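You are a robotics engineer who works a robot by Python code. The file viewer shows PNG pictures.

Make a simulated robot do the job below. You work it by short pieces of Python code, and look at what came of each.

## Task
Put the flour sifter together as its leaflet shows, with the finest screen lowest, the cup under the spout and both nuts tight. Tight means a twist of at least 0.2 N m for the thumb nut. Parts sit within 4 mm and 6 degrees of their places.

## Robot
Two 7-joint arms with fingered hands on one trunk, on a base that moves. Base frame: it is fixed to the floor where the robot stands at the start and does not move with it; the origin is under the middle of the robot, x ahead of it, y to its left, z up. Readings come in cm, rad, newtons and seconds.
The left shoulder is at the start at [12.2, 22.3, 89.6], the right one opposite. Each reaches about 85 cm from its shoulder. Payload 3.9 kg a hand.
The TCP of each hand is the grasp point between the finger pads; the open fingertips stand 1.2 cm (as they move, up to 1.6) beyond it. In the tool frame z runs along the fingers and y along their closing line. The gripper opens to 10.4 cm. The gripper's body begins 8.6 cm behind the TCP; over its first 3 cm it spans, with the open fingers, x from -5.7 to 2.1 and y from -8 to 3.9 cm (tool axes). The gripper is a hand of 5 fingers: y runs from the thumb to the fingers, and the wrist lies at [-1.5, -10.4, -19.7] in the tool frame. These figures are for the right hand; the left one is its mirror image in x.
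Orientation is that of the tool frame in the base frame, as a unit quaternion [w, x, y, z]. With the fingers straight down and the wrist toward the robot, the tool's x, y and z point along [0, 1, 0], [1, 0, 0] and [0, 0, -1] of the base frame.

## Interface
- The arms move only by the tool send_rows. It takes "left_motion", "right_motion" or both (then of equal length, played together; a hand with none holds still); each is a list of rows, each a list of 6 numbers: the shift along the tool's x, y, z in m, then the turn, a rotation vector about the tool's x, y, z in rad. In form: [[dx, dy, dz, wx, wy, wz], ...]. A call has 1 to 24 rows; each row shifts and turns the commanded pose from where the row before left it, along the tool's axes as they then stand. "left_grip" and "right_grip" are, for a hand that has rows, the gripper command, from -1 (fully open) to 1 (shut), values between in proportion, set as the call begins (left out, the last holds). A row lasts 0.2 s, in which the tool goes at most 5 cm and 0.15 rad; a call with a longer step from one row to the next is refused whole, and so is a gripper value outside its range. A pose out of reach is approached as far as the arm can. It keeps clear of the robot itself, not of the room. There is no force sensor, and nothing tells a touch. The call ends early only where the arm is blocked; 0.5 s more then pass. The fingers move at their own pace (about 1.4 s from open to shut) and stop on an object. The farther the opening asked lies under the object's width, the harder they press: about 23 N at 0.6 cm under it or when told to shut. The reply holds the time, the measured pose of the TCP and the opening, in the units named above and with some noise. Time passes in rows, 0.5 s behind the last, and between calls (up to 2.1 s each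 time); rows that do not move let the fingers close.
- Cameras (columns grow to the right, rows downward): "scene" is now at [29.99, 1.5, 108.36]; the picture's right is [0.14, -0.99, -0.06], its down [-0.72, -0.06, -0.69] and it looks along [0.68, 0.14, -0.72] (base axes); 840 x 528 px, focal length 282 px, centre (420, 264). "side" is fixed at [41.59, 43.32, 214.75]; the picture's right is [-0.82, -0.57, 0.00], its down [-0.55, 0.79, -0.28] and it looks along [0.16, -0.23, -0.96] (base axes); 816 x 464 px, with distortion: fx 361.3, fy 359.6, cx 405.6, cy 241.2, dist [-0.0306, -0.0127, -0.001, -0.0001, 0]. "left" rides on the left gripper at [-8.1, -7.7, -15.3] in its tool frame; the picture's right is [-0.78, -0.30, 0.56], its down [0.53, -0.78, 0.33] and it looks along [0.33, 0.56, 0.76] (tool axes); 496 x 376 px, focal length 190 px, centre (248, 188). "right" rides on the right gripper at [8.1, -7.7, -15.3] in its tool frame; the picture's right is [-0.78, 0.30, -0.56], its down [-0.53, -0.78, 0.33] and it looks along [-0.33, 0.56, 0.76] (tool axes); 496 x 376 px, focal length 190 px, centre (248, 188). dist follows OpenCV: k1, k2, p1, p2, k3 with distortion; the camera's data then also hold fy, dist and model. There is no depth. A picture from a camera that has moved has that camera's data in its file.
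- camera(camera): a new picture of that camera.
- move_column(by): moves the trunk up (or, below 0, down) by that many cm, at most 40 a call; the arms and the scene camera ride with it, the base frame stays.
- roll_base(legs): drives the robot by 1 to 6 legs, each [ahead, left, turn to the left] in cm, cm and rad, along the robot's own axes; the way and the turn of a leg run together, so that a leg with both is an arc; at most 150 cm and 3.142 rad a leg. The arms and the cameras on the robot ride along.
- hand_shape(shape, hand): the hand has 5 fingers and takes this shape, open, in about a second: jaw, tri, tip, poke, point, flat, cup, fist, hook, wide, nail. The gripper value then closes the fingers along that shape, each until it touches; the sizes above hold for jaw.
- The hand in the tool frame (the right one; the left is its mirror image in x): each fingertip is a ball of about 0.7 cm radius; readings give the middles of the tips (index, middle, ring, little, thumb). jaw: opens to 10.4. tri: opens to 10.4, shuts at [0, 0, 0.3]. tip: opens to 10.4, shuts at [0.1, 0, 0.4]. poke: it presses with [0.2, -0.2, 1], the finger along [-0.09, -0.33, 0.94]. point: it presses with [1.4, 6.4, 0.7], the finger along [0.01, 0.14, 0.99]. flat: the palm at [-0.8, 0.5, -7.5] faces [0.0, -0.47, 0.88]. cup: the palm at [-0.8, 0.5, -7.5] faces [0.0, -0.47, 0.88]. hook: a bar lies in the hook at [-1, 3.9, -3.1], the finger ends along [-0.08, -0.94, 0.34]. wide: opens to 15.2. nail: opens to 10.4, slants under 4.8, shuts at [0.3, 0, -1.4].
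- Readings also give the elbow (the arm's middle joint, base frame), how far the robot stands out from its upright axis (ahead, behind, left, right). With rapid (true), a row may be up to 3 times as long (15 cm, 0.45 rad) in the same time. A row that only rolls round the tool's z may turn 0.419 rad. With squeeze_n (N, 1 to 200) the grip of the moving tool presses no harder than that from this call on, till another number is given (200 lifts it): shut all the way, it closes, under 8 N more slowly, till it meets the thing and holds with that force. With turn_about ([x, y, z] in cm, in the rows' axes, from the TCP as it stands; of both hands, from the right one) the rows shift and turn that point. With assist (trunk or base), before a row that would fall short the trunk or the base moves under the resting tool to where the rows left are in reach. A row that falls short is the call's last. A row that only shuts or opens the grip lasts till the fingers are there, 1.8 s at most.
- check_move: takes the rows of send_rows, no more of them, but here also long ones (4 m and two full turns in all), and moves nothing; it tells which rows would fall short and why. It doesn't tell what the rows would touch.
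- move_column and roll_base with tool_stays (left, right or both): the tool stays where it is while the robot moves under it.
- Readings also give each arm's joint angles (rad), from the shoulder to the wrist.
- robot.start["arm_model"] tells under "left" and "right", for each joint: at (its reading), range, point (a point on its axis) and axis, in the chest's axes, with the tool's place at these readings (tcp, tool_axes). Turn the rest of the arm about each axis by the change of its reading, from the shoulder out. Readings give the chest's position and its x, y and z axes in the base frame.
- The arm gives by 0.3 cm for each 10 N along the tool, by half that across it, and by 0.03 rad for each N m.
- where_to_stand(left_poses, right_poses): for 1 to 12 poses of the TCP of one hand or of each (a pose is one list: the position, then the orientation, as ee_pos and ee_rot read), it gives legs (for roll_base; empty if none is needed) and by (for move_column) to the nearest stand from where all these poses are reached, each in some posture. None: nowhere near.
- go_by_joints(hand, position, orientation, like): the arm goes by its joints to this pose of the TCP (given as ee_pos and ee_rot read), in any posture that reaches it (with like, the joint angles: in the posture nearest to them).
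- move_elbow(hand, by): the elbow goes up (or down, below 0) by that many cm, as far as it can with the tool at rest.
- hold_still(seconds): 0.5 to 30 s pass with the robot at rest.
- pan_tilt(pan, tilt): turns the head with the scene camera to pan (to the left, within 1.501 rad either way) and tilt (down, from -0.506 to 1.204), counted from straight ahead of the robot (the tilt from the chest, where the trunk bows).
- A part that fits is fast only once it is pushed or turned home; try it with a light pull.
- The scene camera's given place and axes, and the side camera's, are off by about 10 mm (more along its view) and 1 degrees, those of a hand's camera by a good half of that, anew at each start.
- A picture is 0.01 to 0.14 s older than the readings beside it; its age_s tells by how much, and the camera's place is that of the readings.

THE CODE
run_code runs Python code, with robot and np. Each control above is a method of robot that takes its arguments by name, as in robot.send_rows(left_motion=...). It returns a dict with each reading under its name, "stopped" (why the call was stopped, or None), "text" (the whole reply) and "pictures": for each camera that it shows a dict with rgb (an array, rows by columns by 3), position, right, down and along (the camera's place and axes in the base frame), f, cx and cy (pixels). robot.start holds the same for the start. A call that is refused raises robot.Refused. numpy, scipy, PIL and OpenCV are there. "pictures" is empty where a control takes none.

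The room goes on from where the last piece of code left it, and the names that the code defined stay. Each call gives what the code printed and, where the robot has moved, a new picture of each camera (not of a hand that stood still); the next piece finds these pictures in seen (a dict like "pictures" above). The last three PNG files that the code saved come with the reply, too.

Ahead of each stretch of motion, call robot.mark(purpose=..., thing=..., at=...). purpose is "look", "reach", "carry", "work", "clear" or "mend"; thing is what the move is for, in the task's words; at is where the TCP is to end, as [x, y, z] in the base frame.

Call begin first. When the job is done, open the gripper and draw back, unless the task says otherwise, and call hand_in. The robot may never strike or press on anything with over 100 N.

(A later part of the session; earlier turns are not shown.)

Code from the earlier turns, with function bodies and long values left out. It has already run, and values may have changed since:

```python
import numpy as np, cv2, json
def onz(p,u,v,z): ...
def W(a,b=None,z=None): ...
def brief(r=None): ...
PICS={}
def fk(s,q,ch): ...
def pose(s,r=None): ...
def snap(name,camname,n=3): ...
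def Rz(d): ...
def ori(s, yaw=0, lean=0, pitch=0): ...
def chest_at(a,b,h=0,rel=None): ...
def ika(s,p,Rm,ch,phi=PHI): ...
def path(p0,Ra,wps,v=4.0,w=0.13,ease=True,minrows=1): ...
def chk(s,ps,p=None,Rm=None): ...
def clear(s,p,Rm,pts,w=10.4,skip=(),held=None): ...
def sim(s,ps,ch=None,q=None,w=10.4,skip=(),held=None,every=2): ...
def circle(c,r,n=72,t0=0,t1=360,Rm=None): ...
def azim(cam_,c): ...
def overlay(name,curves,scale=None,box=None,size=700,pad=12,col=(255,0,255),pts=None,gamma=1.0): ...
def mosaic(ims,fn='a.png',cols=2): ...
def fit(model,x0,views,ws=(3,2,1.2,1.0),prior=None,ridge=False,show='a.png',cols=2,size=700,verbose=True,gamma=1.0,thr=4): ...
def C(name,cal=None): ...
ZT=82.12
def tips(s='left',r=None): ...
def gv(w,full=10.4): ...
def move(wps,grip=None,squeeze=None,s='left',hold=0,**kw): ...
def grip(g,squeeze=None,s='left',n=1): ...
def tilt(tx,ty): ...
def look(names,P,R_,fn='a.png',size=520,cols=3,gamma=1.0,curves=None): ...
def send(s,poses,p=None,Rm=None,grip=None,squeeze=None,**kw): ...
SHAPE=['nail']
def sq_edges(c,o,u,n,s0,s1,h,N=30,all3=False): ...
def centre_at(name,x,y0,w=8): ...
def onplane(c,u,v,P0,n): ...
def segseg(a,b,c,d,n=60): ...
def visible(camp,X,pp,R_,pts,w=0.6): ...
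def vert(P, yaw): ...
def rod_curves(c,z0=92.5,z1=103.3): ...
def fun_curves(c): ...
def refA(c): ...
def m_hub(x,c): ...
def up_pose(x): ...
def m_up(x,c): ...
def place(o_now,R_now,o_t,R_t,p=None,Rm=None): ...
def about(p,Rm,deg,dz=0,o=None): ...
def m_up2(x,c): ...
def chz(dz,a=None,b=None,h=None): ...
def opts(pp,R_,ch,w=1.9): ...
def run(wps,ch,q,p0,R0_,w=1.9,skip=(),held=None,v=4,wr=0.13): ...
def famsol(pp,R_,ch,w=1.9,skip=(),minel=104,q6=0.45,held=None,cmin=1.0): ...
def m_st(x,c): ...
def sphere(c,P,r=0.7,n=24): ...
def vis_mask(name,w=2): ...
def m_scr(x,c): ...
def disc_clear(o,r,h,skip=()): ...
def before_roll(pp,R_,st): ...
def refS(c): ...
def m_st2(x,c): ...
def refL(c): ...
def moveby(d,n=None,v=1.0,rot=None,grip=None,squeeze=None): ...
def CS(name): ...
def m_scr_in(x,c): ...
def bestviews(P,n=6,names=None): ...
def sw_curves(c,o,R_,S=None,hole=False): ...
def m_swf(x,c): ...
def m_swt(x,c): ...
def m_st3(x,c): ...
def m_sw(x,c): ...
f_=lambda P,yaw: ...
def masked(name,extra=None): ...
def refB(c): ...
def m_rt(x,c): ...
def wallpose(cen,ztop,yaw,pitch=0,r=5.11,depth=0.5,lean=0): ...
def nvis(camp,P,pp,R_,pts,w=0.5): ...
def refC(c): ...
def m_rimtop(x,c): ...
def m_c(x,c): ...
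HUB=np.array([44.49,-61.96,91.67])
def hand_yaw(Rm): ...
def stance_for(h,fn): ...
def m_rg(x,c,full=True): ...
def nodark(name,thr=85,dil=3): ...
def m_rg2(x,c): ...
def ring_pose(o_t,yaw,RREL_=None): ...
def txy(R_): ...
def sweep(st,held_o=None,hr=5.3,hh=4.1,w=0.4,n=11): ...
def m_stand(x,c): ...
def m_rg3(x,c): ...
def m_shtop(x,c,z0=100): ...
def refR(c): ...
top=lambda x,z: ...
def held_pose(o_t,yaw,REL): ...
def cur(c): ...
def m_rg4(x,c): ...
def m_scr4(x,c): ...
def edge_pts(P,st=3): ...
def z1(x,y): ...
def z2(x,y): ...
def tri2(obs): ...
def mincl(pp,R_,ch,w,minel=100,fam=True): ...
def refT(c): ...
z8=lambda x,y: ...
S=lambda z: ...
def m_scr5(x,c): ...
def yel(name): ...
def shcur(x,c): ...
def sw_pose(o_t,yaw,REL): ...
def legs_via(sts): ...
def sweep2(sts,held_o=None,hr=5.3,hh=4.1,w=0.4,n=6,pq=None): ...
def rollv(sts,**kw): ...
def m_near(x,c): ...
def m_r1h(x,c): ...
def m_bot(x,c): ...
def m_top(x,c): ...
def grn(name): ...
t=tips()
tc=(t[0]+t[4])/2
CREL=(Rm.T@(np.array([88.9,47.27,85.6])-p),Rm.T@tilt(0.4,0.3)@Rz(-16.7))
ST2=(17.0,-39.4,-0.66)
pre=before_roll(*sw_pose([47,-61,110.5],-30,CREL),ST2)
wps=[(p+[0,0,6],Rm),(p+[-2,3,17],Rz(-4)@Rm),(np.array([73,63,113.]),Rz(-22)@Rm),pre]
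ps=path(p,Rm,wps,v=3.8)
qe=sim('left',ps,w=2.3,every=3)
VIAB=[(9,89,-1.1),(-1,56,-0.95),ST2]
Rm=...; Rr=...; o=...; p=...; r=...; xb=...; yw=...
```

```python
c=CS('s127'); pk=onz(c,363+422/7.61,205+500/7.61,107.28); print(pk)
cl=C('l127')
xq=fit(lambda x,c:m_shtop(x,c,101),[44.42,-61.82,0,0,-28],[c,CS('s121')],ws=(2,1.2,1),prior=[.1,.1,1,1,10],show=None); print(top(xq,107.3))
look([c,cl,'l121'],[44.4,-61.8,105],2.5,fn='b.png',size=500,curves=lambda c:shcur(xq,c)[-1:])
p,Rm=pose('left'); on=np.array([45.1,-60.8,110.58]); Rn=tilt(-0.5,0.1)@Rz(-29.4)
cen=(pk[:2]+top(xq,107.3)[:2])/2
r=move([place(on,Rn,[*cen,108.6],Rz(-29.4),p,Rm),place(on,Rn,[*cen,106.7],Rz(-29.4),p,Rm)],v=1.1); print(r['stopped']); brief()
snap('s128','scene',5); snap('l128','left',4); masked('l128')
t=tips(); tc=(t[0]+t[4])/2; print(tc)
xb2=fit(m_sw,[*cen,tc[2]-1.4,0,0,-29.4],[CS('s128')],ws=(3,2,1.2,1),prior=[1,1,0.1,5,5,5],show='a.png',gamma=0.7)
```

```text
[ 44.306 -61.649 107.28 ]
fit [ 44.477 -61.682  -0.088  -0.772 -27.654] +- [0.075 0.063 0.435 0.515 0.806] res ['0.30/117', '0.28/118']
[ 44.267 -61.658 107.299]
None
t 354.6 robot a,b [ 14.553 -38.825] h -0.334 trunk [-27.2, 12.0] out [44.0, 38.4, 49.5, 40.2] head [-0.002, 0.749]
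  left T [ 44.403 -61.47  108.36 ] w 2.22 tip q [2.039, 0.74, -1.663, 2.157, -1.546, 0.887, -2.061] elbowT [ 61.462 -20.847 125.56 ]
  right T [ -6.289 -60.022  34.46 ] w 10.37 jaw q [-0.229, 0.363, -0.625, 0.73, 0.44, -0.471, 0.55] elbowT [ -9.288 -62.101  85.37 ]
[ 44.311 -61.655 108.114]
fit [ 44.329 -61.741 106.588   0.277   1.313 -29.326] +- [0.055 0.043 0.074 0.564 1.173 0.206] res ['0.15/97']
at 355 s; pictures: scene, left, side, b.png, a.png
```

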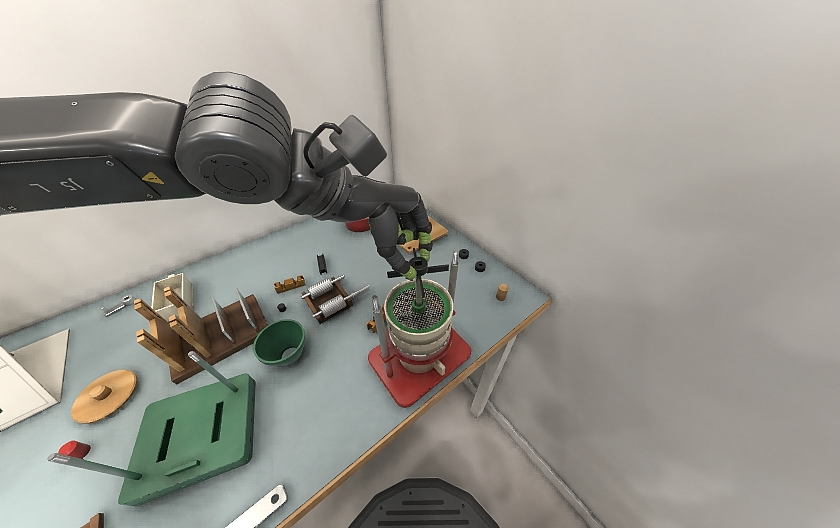

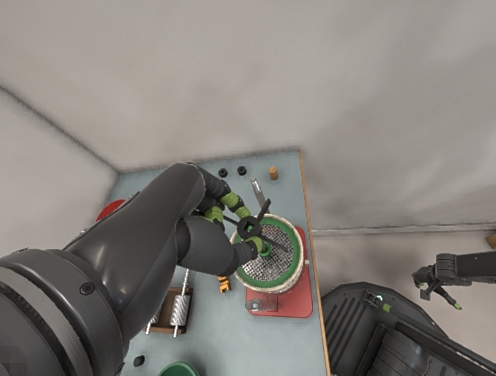

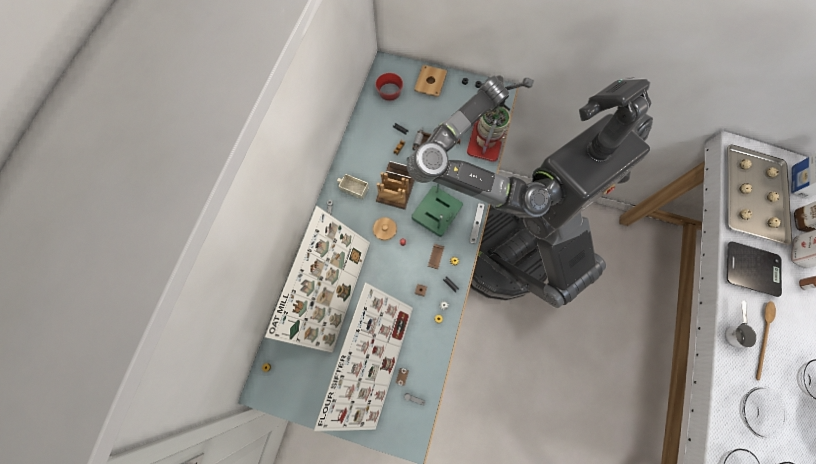

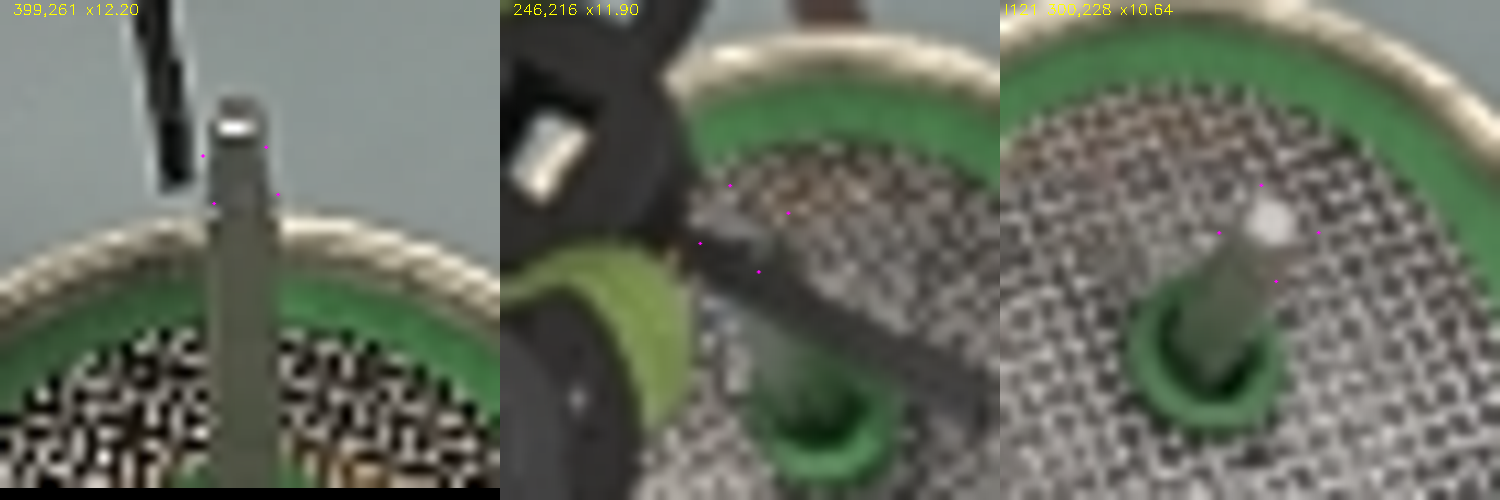

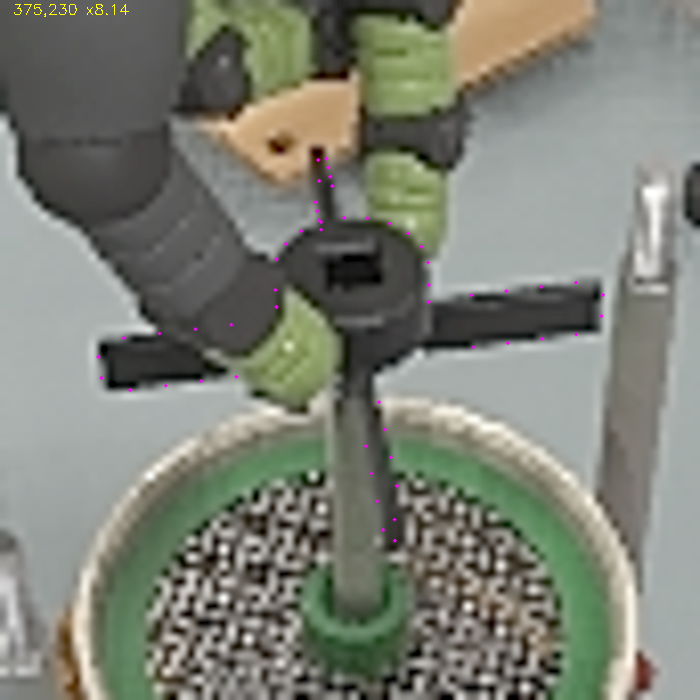

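```python
p,Rm=pose('left'); d=np.array([-0.02,0.06,0])
r=send('left',[(p+d+[0,0,z],Rm) for z in (-0.45,-0.9)]); print(r['stopped'])
snap('s129','scene',4); snap('l129','left',4); masked('l129'); t=tips(); tc=(t[0]+t[4])/2; print(tc)
xb2=fit(m_sw,[*cen,tc[2]-1.5,0,0,-29.4],[CS('s129')],ws=(3,2,1.2,1),prior=[1,1,0.1,5,5,5],show=None)
c=C('l129'); mosaic([overlay(CS('s129'),m_sw(xb2,CS('s129')),size=600,gamma=0.6),overlay(c,[np.array([[0,0,0.],[0,0,0]])],box=(230,208,270,248),size=600,gamma=0.6)],'a.png',2)
```

```text
None
[ 44.416 -61.563 107.264]
fit [ 44.362 -61.828 105.719   0.478   1.278 -29.143] +- [0.053 0.041 0.072 0.566 1.14  0.194] res ['0.10/98']
at 355 s; pictures: scene, left, side, a.png
```

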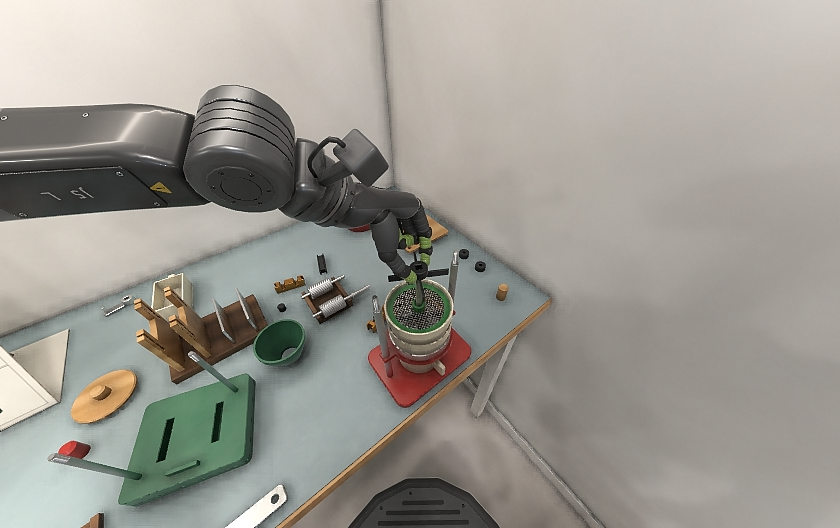

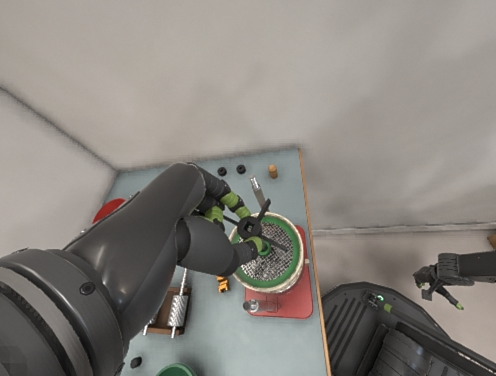

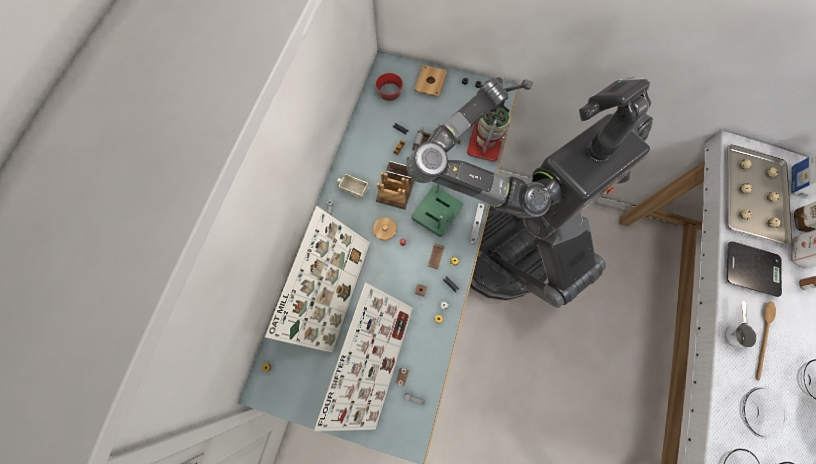

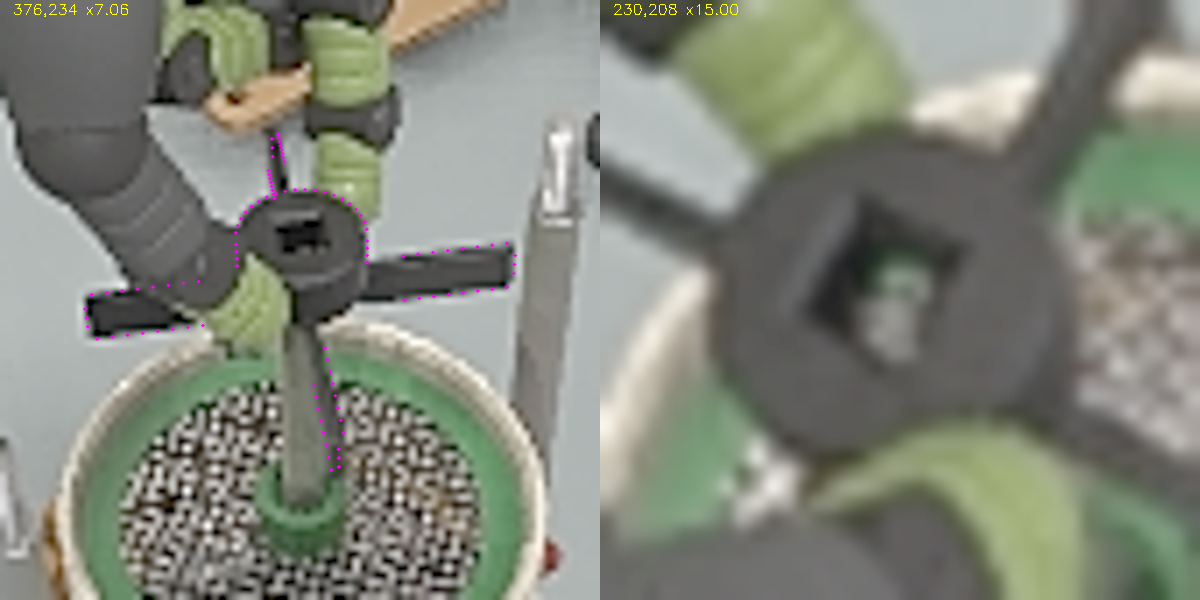

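```python
p,Rm=pose('left'); d=np.array([-0.06,0.14,0])
r=send('left',[(p+d+[0,0,z],Rm) for z in (-0.1,-0.5,-1.0,-1.7)]); print(r['stopped'])
snap('s130','scene',4); snap('l130','left',4); masked('l130'); t=tips(); tc=(t[0]+t[4])/2; print(tc)
xb2=fit(m_sw,[*cen,tc[2]-1.5,0,0,-29.4],[CS('s130')],ws=(3,2,1.2,1),prior=[1,1,0.2,5,5,5],show=None)
c=C('l130'); mosaic([overlay(CS('s130'),m_sw(xb2,CS('s130')),size=600,gamma=0.6),overlay(c,[np.array([[0,0,0.],[0,0,0]])],box=(230,208,270,248),size=600,gamma=0.6)],'a.png',2)
```

```text
None
[ 44.188 -61.361 105.534]
fit [ 44.35  -61.7   103.858   0.946   2.318 -29.233] +- [0.07  0.054 0.104 0.611 1.223 0.219] res ['0.15/98']
at 356 s; pictures: scene, left, side, a.png
```

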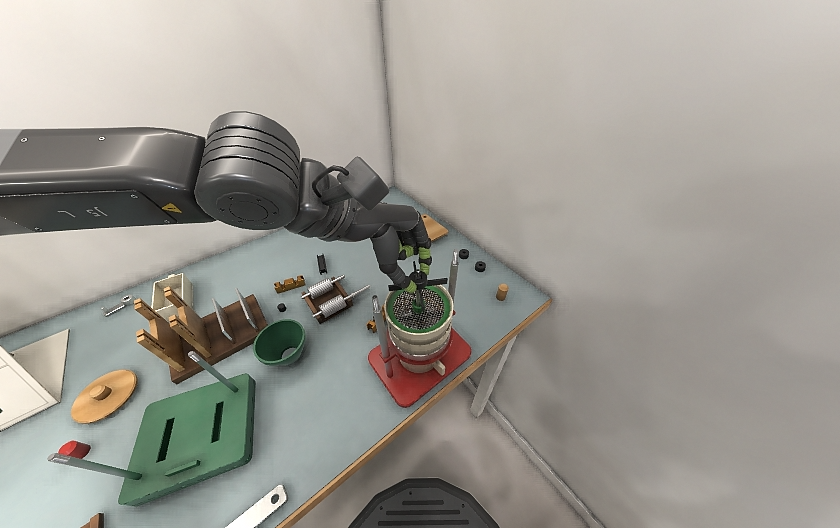

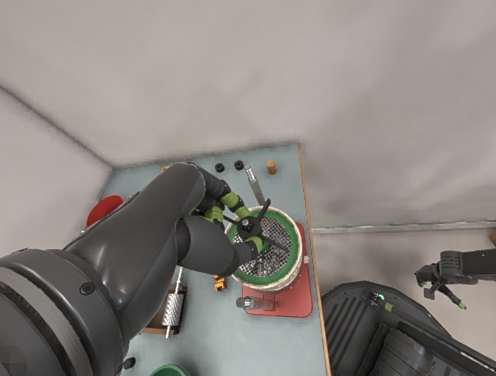

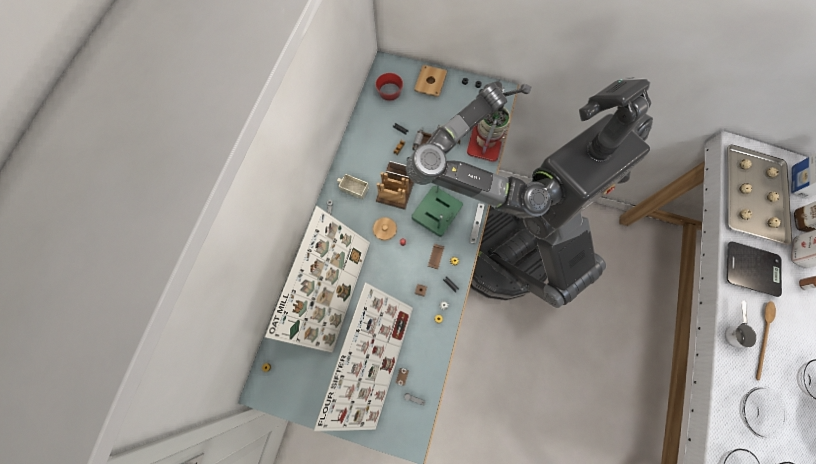

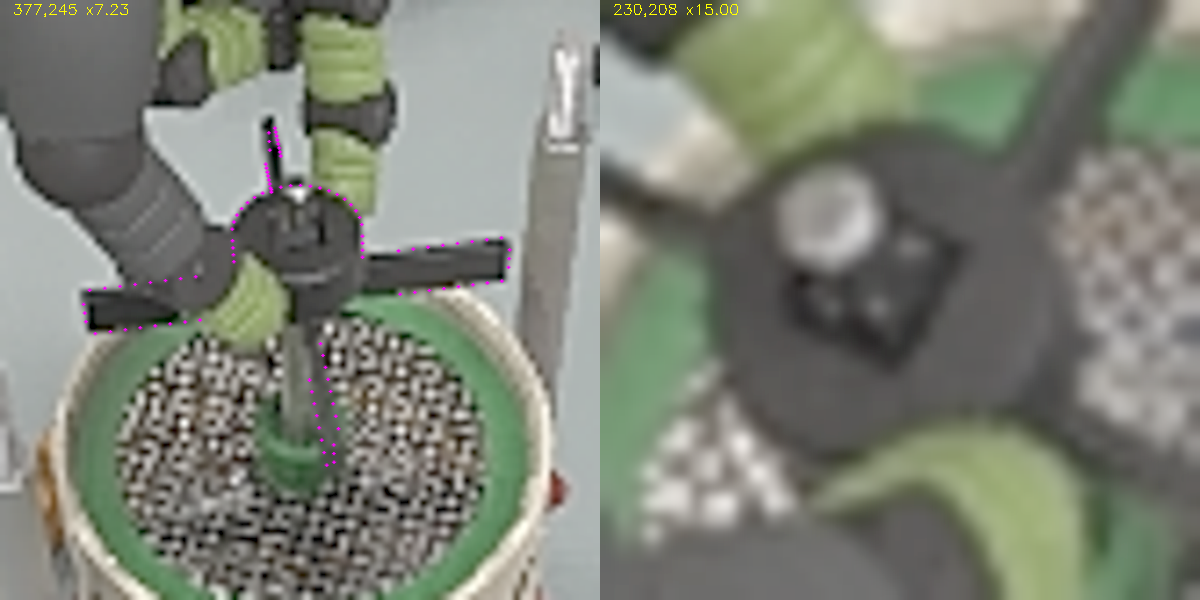

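```python
p,Rm=pose('left'); d=np.array([0.12,-0.15,0])
r=send('left',[(p+d*k+[0,0,z],Rm) for k,z in ((0.3,-0.9),(0.6,-2.1),(0.9,-3.3),(1,-4.2),(1,-4.8))]); print(r['stopped']); brief()
snap('s131','scene',4); snap('l131','left',4); masked('l131'); t=tips(); tc=(t[0]+t[4])/2; print(tc)
xb2=fit(m_sw,[44.42,-61.8,tc[2]-1.6,0,0,-29.4],[CS('s131')],ws=(2,1.2,1),prior=[.1,.1,0.3,2,2,5],show=None)
c=C('l131'); mosaic([overlay(CS('s131'),m_sw(xb2,CS('s131')),size=800,gamma=0.7,pad=22),overlay(c,[np.array([[0,0,0.],[0,0,0]])],box=(190,175,330,315),size=800,gamma=0.7)],'a.png',2)
```

```text
None
t 357.7 robot a,b [ 14.553 -38.825] h -0.334 trunk [-27.2, 12.0] out [44.0, 38.3, 49.8, 40.1] head [-0.002, 0.749]
  left T [ 44.486 -61.35  101.   ] w 2.22 tip q [1.897, 0.744, -1.765, 2.215, -1.815, 0.794, -1.955] elbowT [ 62.414 -21.469 122.27 ]
  right T [ -6.286 -60.012  34.46 ] w 10.37 jaw q [-0.225, 0.361, -0.627, 0.721, 0.443, -0.468, 0.546] elbowT [ -8.71  -62.041  85.27 ]
[ 44.393 -61.535 100.754]
fit [ 44.455 -61.752  99.141   2.342   0.737 -27.438] +- [0.064 0.05  0.109 0.529 1.04  0.198] res ['0.25/100']
at 358 s; pictures: scene, left, side, a.png
```

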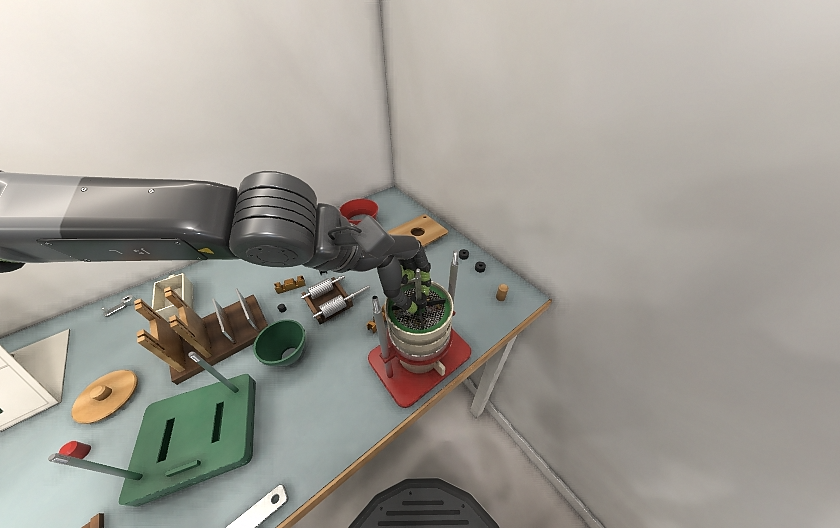

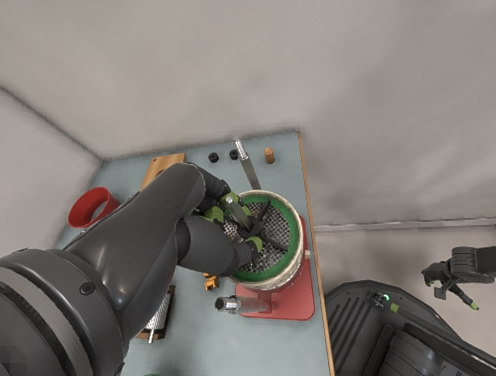

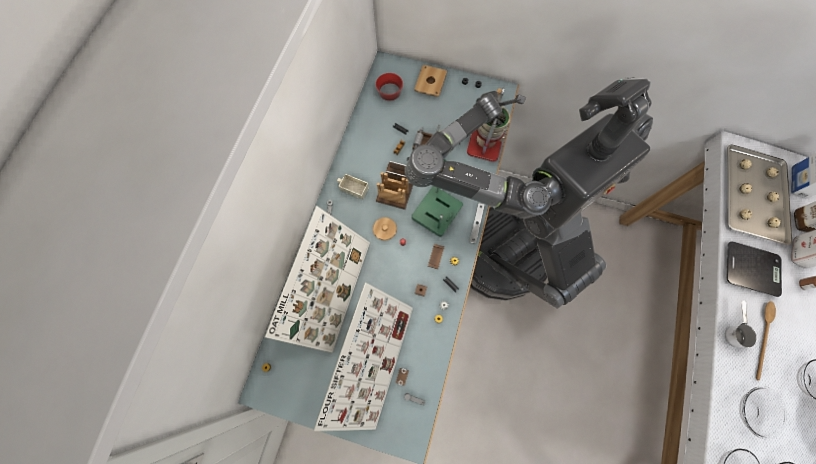

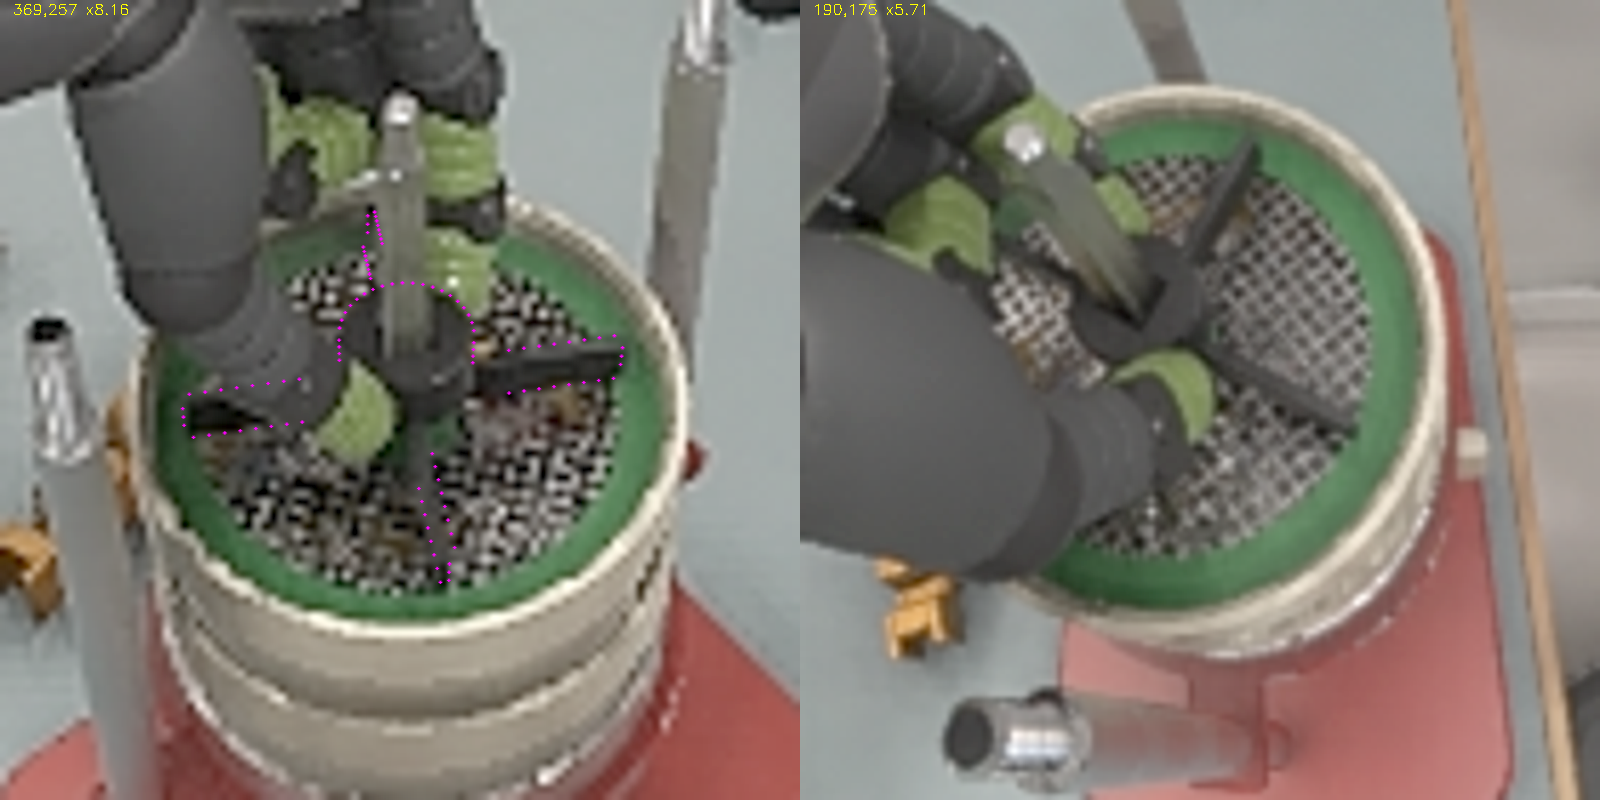

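```python
robot.mark(purpose='clear',thing='sweeper',at=W(47,-62,111).tolist())
p,Rm=pose('left'); r=send('left',[(p+[0,0,-0.08],Rm)],grip=gv(3.9)); print(r['left_width'])
look(['l92','l110',CS('s111'),CS('s93'),'l79',CS('s121')],[91.5,-74.5,85],7,size=600,cols=3,gamma=0.8)
```

```text
3.97
at 359 s; pictures: scene, left, side, a.png
```

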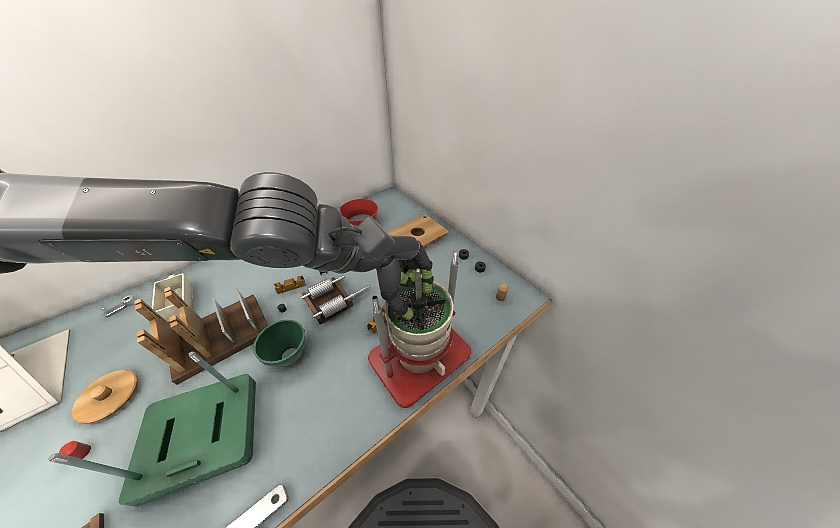

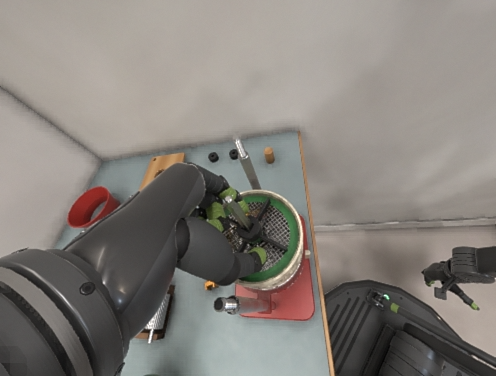

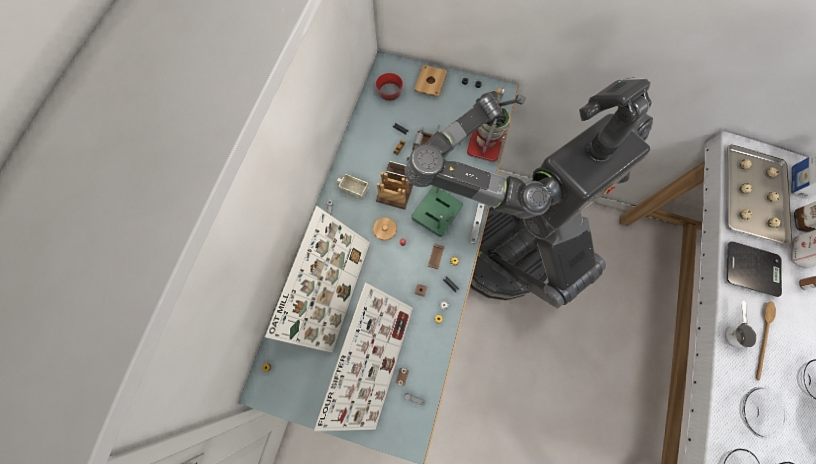

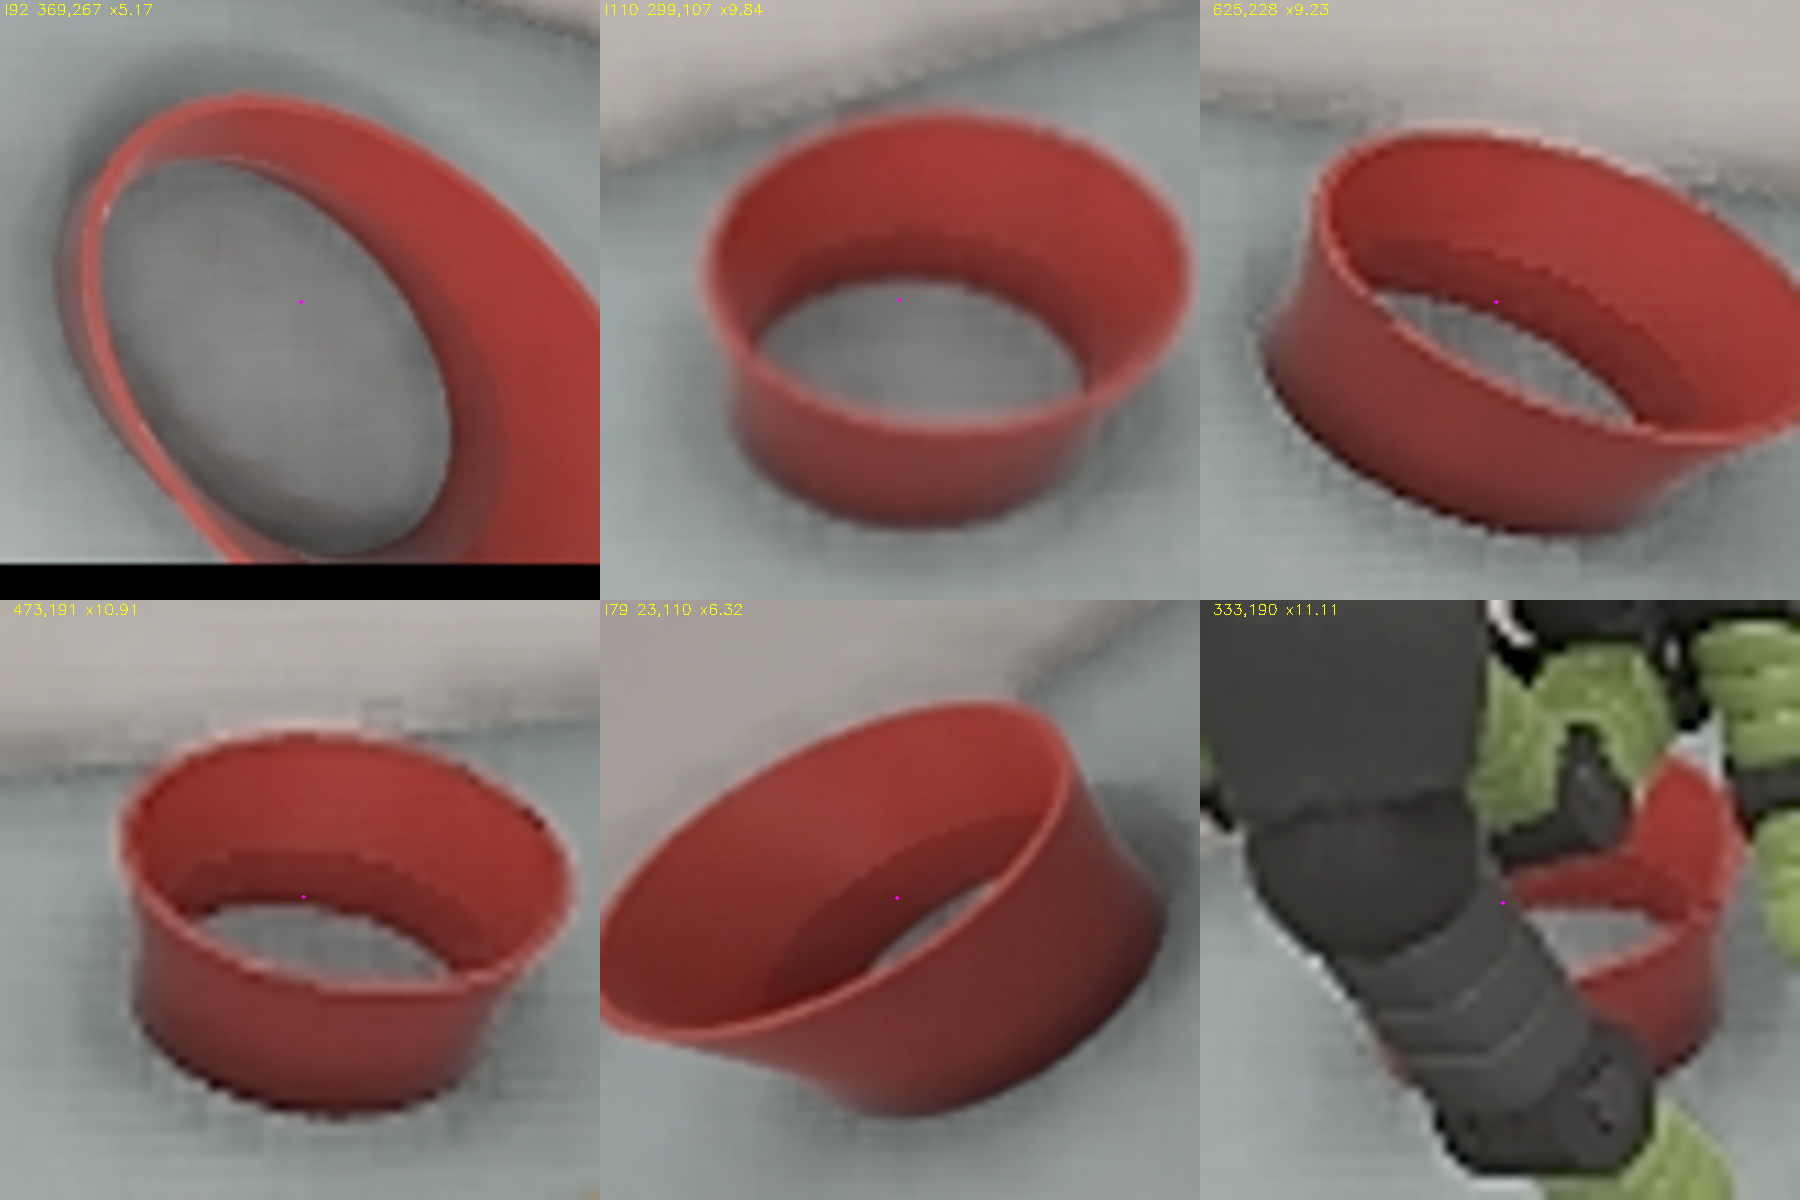

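```python
def red(name):
    c=CS(name) if PICS[name]['cam']=='scene' else C(name); f=c['rgb'].astype(np.float32); y=np.clip((f[...,0]-f[...,1])*1.2+(128-f[...,2])*0.8+20,0,255); c['rgb']=np.dstack([y,y,y]).astype(np.uint8); return c
def m_hp0(x,c):
    o=np.r_[x[:2],ZT]; az=azim(c,o); z=np.array([0,0,1.])
    return [circle(o+x[2]*z,x[3],60,az+85,az+275),circle(o,x[4],40,az-70,az+70),circle(o,x[5],20,az+150,az+210),circle(o+x[2]*z,x[3]-x[6],20,az-25,az+25)]
xh=fit(m_hp0,[91.5,-75.2,5.0,5.7,4.82,4.5,0.3],[CS('s111'),CS('s93'),CS('s110'),C('l110'),C('l92'),C('l79')],ws=(5,3,2,1.2,1),prior=[1,1,1,1,.3,.3,.1],show='a.png',cols=3,size=560)
xh2=fit(m_hp0,xh,[CS('s111'),CS('s93'),CS('s110')],ws=(1.2,1),prior=[1,1,1,1,.3,.3,.1],show=None)
```

```text
fit [ 90.462 -74.813   4.849   5.728   4.807   4.374   0.12 ] +- [0.013 0.01  0.013 0.012 0.012 0.018 0.024] res ['0.16/140', '0.11/140', '0.10/140', '0.18/140', '0.38/101', '0.74/87']
fit [ 90.389 -74.807   4.915   5.732   4.764   4.518  -0.011] +- [0.042 0.025 0.034 0.017 0.036 0.05  0.042] res ['0.08/140', '0.12/140', '0.09/140']
at 359 s; pictures: a.png
```

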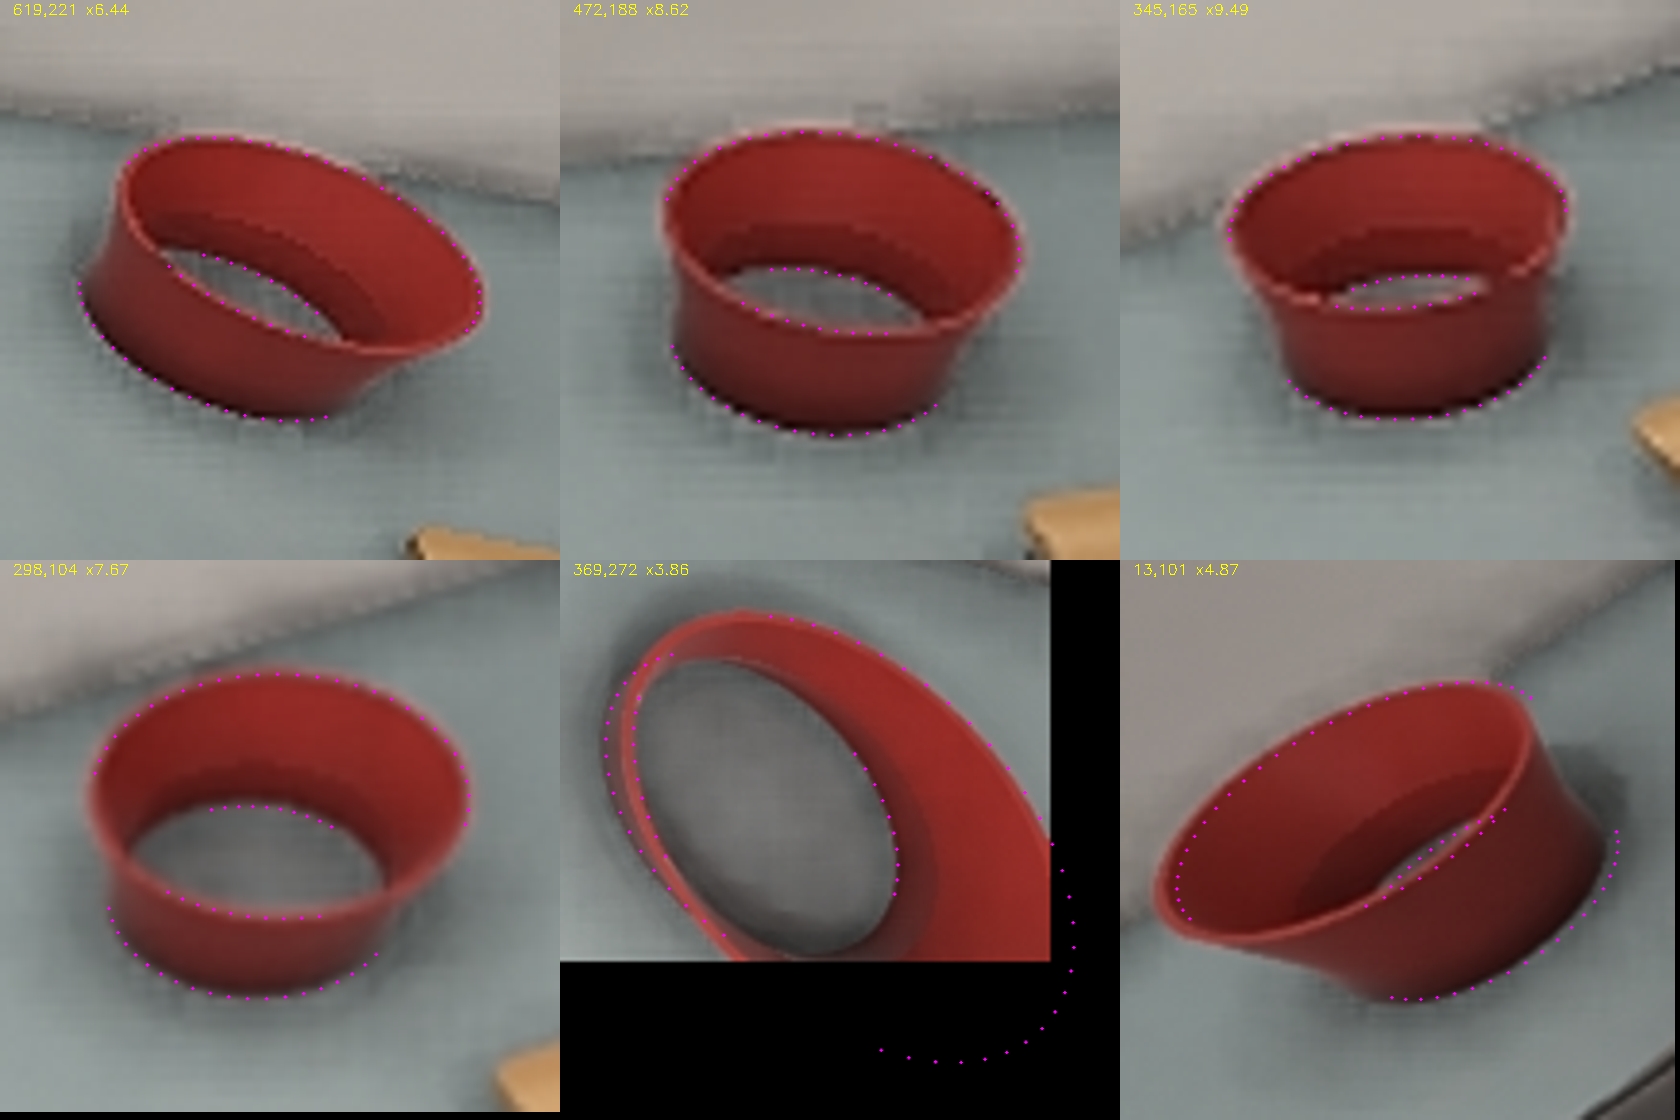

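```python
HOP=np.array([90.42,-74.8]); HH=4.95
def wide_pose(cen,ztop,yaw,pitch=0,xo=0.9,depth=1.3):
    R_=ori('left',yaw,0,pitch); return np.r_[cen[:2],ztop-depth]-R_@np.array([xo,0,0]),R_
SHAPE[0]='wide'
print(ori('left',0,0,0).round(2))
for yaw in (-30,-15,0,15,30):
    pp,R_=wide_pose(HOP,ZT+HH,yaw); res=[]
    for h in (-0.95,-0.8,-0.66,-0.5):
        for a,b in ((14.55,-38.8),(17.3,-39),(17.3,-46)):
            Q,el,mg=ika('left',pp,R_,chest_at(a,b,h))
            ok=np.where((Q[:,5]>0.3)&(Q[:,4]<0.3)&(Q[:,2]<0)&(el[:,2]>108))[0] if len(Q) else []
            if len(ok):
                i=ok[mg[ok].argmax()]; cl=clear('left',pp,R_,fk('left',Q[i],chest_at(a,b,h))[2],13.6,skip=('hopper',))[0]; res.append((round(float(mg[i]),2),a,b,h,Q[i].round(2).tolist(),el[i].round(0).tolist(),'%.1f %s-%s'%cl))
    res.sort(reverse=True); print(yaw,len(res),*res[:3],sep='\n   ')
for st in [(14.55,-38.8,-0.66),(10,-37,-0.66),(5,-36,-0.6)]:
  for yaw in (0,-8):
    for z in (113.5,103.8):
        pp,R_=wide_pose([44.45,-61.85],z,yaw); print(st,yaw,z,famsol(pp,R_,chest_at(*st),w=11.3,cmin=-5,minel=115))
SHAPE[0]='tip'
```

```text
[[ 0.  1.  0.]
 [ 1.  0.  0.]
 [ 0.  0. -1.]]
-30
   3
   (0.77, 17.3, -46, -0.95, [1.54, 0.77, -1.78, 1.01, -1.99, 0.84, -2.24], [69.0, -43.0, 113.0], '3.0 little-wallB')
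   (0.61, 17.3, -46, -0.8, [1.58, 0.46, -1.95, 0.73, -1.74, 0.75, -2.38], [65.0, -45.0, 114.0], '3.0 little-wallB')
   (0.54, 17.3, -39, -0.95, [1.44, 0.49, -1.53, 0.58, -2.02, 0.88, -2.45], [65.0, -44.0, 110.0], '3.0 little-wallB')
-15
   3
   (0.75, 17.3, -46, -0.95, [1.52, 0.71, -1.74, 0.96, -2.11, 1.01, -1.95], [68.0, -45.0, 113.0], '3.1 little-wallB')
   (0.63, 17.3, -46, -0.8, [1.44, 0.41, -1.54, 0.66, -2.18, 1.01, -2.15], [64.0, -46.0, 110.0], '3.1 little-wallB')
   (0.4, 17.3, -39, -0.95, [1.37, 0.36, -1.14, 0.44, -2.46, 1.04, -2.26], [63.0, -47.0, 109.0], '3.1 little-wallB')
0
   2
   (0.75, 17.3, -46, -0.95, [1.55, 0.61, -1.82, 0.85, -2.08, 1.13, -1.73], [67.0, -48.0, 113.0], '3.8 index-wallB')
   (0.42, 17.3, -46, -0.8, [1.41, 0.27, -1.34, 0.46, -2.4, 1.14, -2.0], [62.0, -50.0, 109.0], '3.8 index-wallB')
15
   1
   (0.61, 17.3, -46, -0.95, [1.46, 0.49, -1.6, 0.64, -2.22, 1.31, -1.63], [65.0, -51.0, 111.0], '3.6 index-wallB')
30
   0
(14.55, -38.8, -0.66) 0 113.5 (0.44, array([ 2.53,  0.07, -1.92,  1.82, -1.24,  1.56, -0.97]), array([ 47., -35., 141.]), '6.7 thumb-shaft')
(14.55, -38.8, -0.66) 0 103.8 (0.44, array([ 2.28,  0.04, -1.93,  1.93, -1.47,  1.55, -0.74]), array([ 51., -39., 135.]), '1.3 palmM-shaft')
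(14.55, -38.8, -0.66) -8 113.5 (0.47, array([ 2.5 ,  0.12, -1.87,  1.87, -1.32,  1.54, -1.05]), array([ 48., -34., 140.]), '6.7 thumb-shaft')
(14.55, -38.8, -0.66) -8 103.8 (0.47, array([ 2.31,  0.07, -1.95,  1.99, -1.52,  1.48, -0.83]), array([ 51., -38., 136.]), '1.3 palmM-shaft')
(10, -37, -0.66) 0 113.5 (0.47, array([ 2.5 ,  0.08, -2.01,  1.72, -1.29,  1.52, -1.09]), array([ 43., -34., 140.]), '6.7 thumb-shaft')
(10, -37, -0.66) 0 103.8 (0.48, array([ 2.27,  0.08, -2.01,  1.83, -1.51,  1.5 , -0.87]), array([ 47., -37., 135.]), '1.3 palmM-shaft')
(10, -37, -0.66) -8 113.5 (0.49, array([ 2.47,  0.14, -1.96,  1.77, -1.37,  1.49, -1.17]), array([ 45., -32., 140.]), '6.7 thumb-shaft')
(10, -37, -0.66) -8 103.8 (0.52, array([ 2.24,  0.13, -1.97,  1.89, -1.6 ,  1.49, -0.96]), array([ 49., -36., 134.]), '1.3 palmM-shaft')
(5, -36, -0.6) 0 113.5 (0.48, array([ 2.39,  0.08, -1.98,  1.57, -1.4 ,  1.53, -1.23]), array([ 40., -32., 138.]), '6.7 thumb-shaft')
(5, -36, -0.6) 0 103.8 (0.49, array([ 2.17,  0.09, -1.98,  1.68, -1.61,  1.51, -1.04]), array([ 44., -34., 132.]), '1.3 palmM-shaft')
(5, -36, -0.6) -8 113.5 (0.52, array([ 2.42,  0.12, -2.  ,  1.63, -1.41,  1.43, -1.33]), array([ 40., -31., 138.]), '6.7 thumb-shaft')
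(5, -36, -0.6) -8 103.8 (0.53, array([ 2.2 ,  0.12, -2.  ,  1.74, -1.65,  1.42, -1.13]), array([ 44., -33., 133.]), '1.3 palmM-shaft')
at 359 s; pictures: none, as the robot has not moved
```

```python
STH=(17.0,-46.5,-0.92); YH=-10
pH,RH=wide_pose(HOP,ZT+HH,YH)
pre=before_roll(pH+[0,0,13],RH,STH); print(pre[0],hand_yaw(pre[1]))
p,Rm=pose('left')
wps=[(p+[0.3,0.1,4],Rm),(p+[2.0,0.6,9],Rz(3)@Rm),(np.array([58,-57,110.]),ori('left',-48,15,0)),pre]
ps=path(p,Rm,wps); qe=sim('left',ps,w=3.9,every=2); print(chk('left',ps))
SHAPE[0]='wide'; sweep2([STH],w=15.2,n=4,pq=(*pre,qe)); sim('left',path(pH+[0,0,13],RH,[(pH,RH)]),ch=chest_at(*STH),q=qe,w=13.8,skip=('hopper',)); SHAPE[0]='tip'
```

```text
[ 92.904 -47.804  98.77 ] 5.183381570966851
0 [ 45. -61. 103.] [ 1.94  0.74 -1.74  2.2  -1.73  0.82 -1.99]  el [ 62. -21. 123.] 0.7 index-shaft
2 [ 47. -61. 110.] [ 2.07  0.78 -1.67  2.13 -1.52  0.93 -2.06]  el [ 61. -19. 126.] 2.9 index-shaft
4 [ 54. -58. 110.] [ 2.12  0.87 -1.72  2.08 -1.58  1.04 -2.02]  el [ 60. -16. 126.] 7.5 thumb-rodL
6 [ 62. -56. 110.] [ 2.14  0.92 -1.78  1.97 -1.64  1.13 -2.02]  el [ 60. -14. 126.] 14.5 thumb-rodL
8 [ 70. -54. 109.] [ 2.13  0.93 -1.83  1.83 -1.7   1.18 -2.01]  el [ 60. -14. 125.] 16.4 upper-grodL
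10 [ 77. -52. 106.] [ 2.08  0.9  -1.89  1.65 -1.78  1.2  -1.99]  el [ 61. -16. 125.] 16.1 upper-grodL
12 [ 84. -50. 103.] [ 2.01  0.82 -1.95  1.41 -1.84  1.19 -1.96]  el [ 62. -18. 124.] 13.6 palmL-wallB
14 [ 91. -48. 100.] [ 1.89  0.69 -1.98  1.06 -1.85  1.16 -1.97]  el [ 62. -23. 122.] 6.8 palmI-wallB
15 [ 93. -48.  99.] [ 1.86  0.64 -1.99  0.95 -1.85  1.15 -1.98]  el [ 62. -25. 121.] 5.3 palmI-wallB
every row is in reach
(16,-41,-0.74) leg 55 tcp [ 93. -57.  99.] 0.6 index-wallB
(16,-44,-0.83) leg 52 tcp [ 92. -66.  99.] 1.1 little-wallB
(17,-46,-0.92) leg 49 tcp [ 90. -76.  99.] 2.5 little-wallB
0 [ 90. -76.  97.] [ 1.83  0.64 -2.    0.96 -1.86  1.12 -1.96]  el [ 67. -45. 120.] 3.2 little-wallB
2 [ 90. -76.  90.] [ 1.72  0.63 -2.02  0.94 -1.9   1.02 -1.89]  el [ 67. -46. 117.] 3.2 little-wallB
4 [ 90. -76.  86.] [ 1.63  0.6  -2.03  0.89 -1.93  0.95 -1.85]  el [ 67. -47. 115.] 3.2 little-wallB
at 359 s; pictures: scene, side
```

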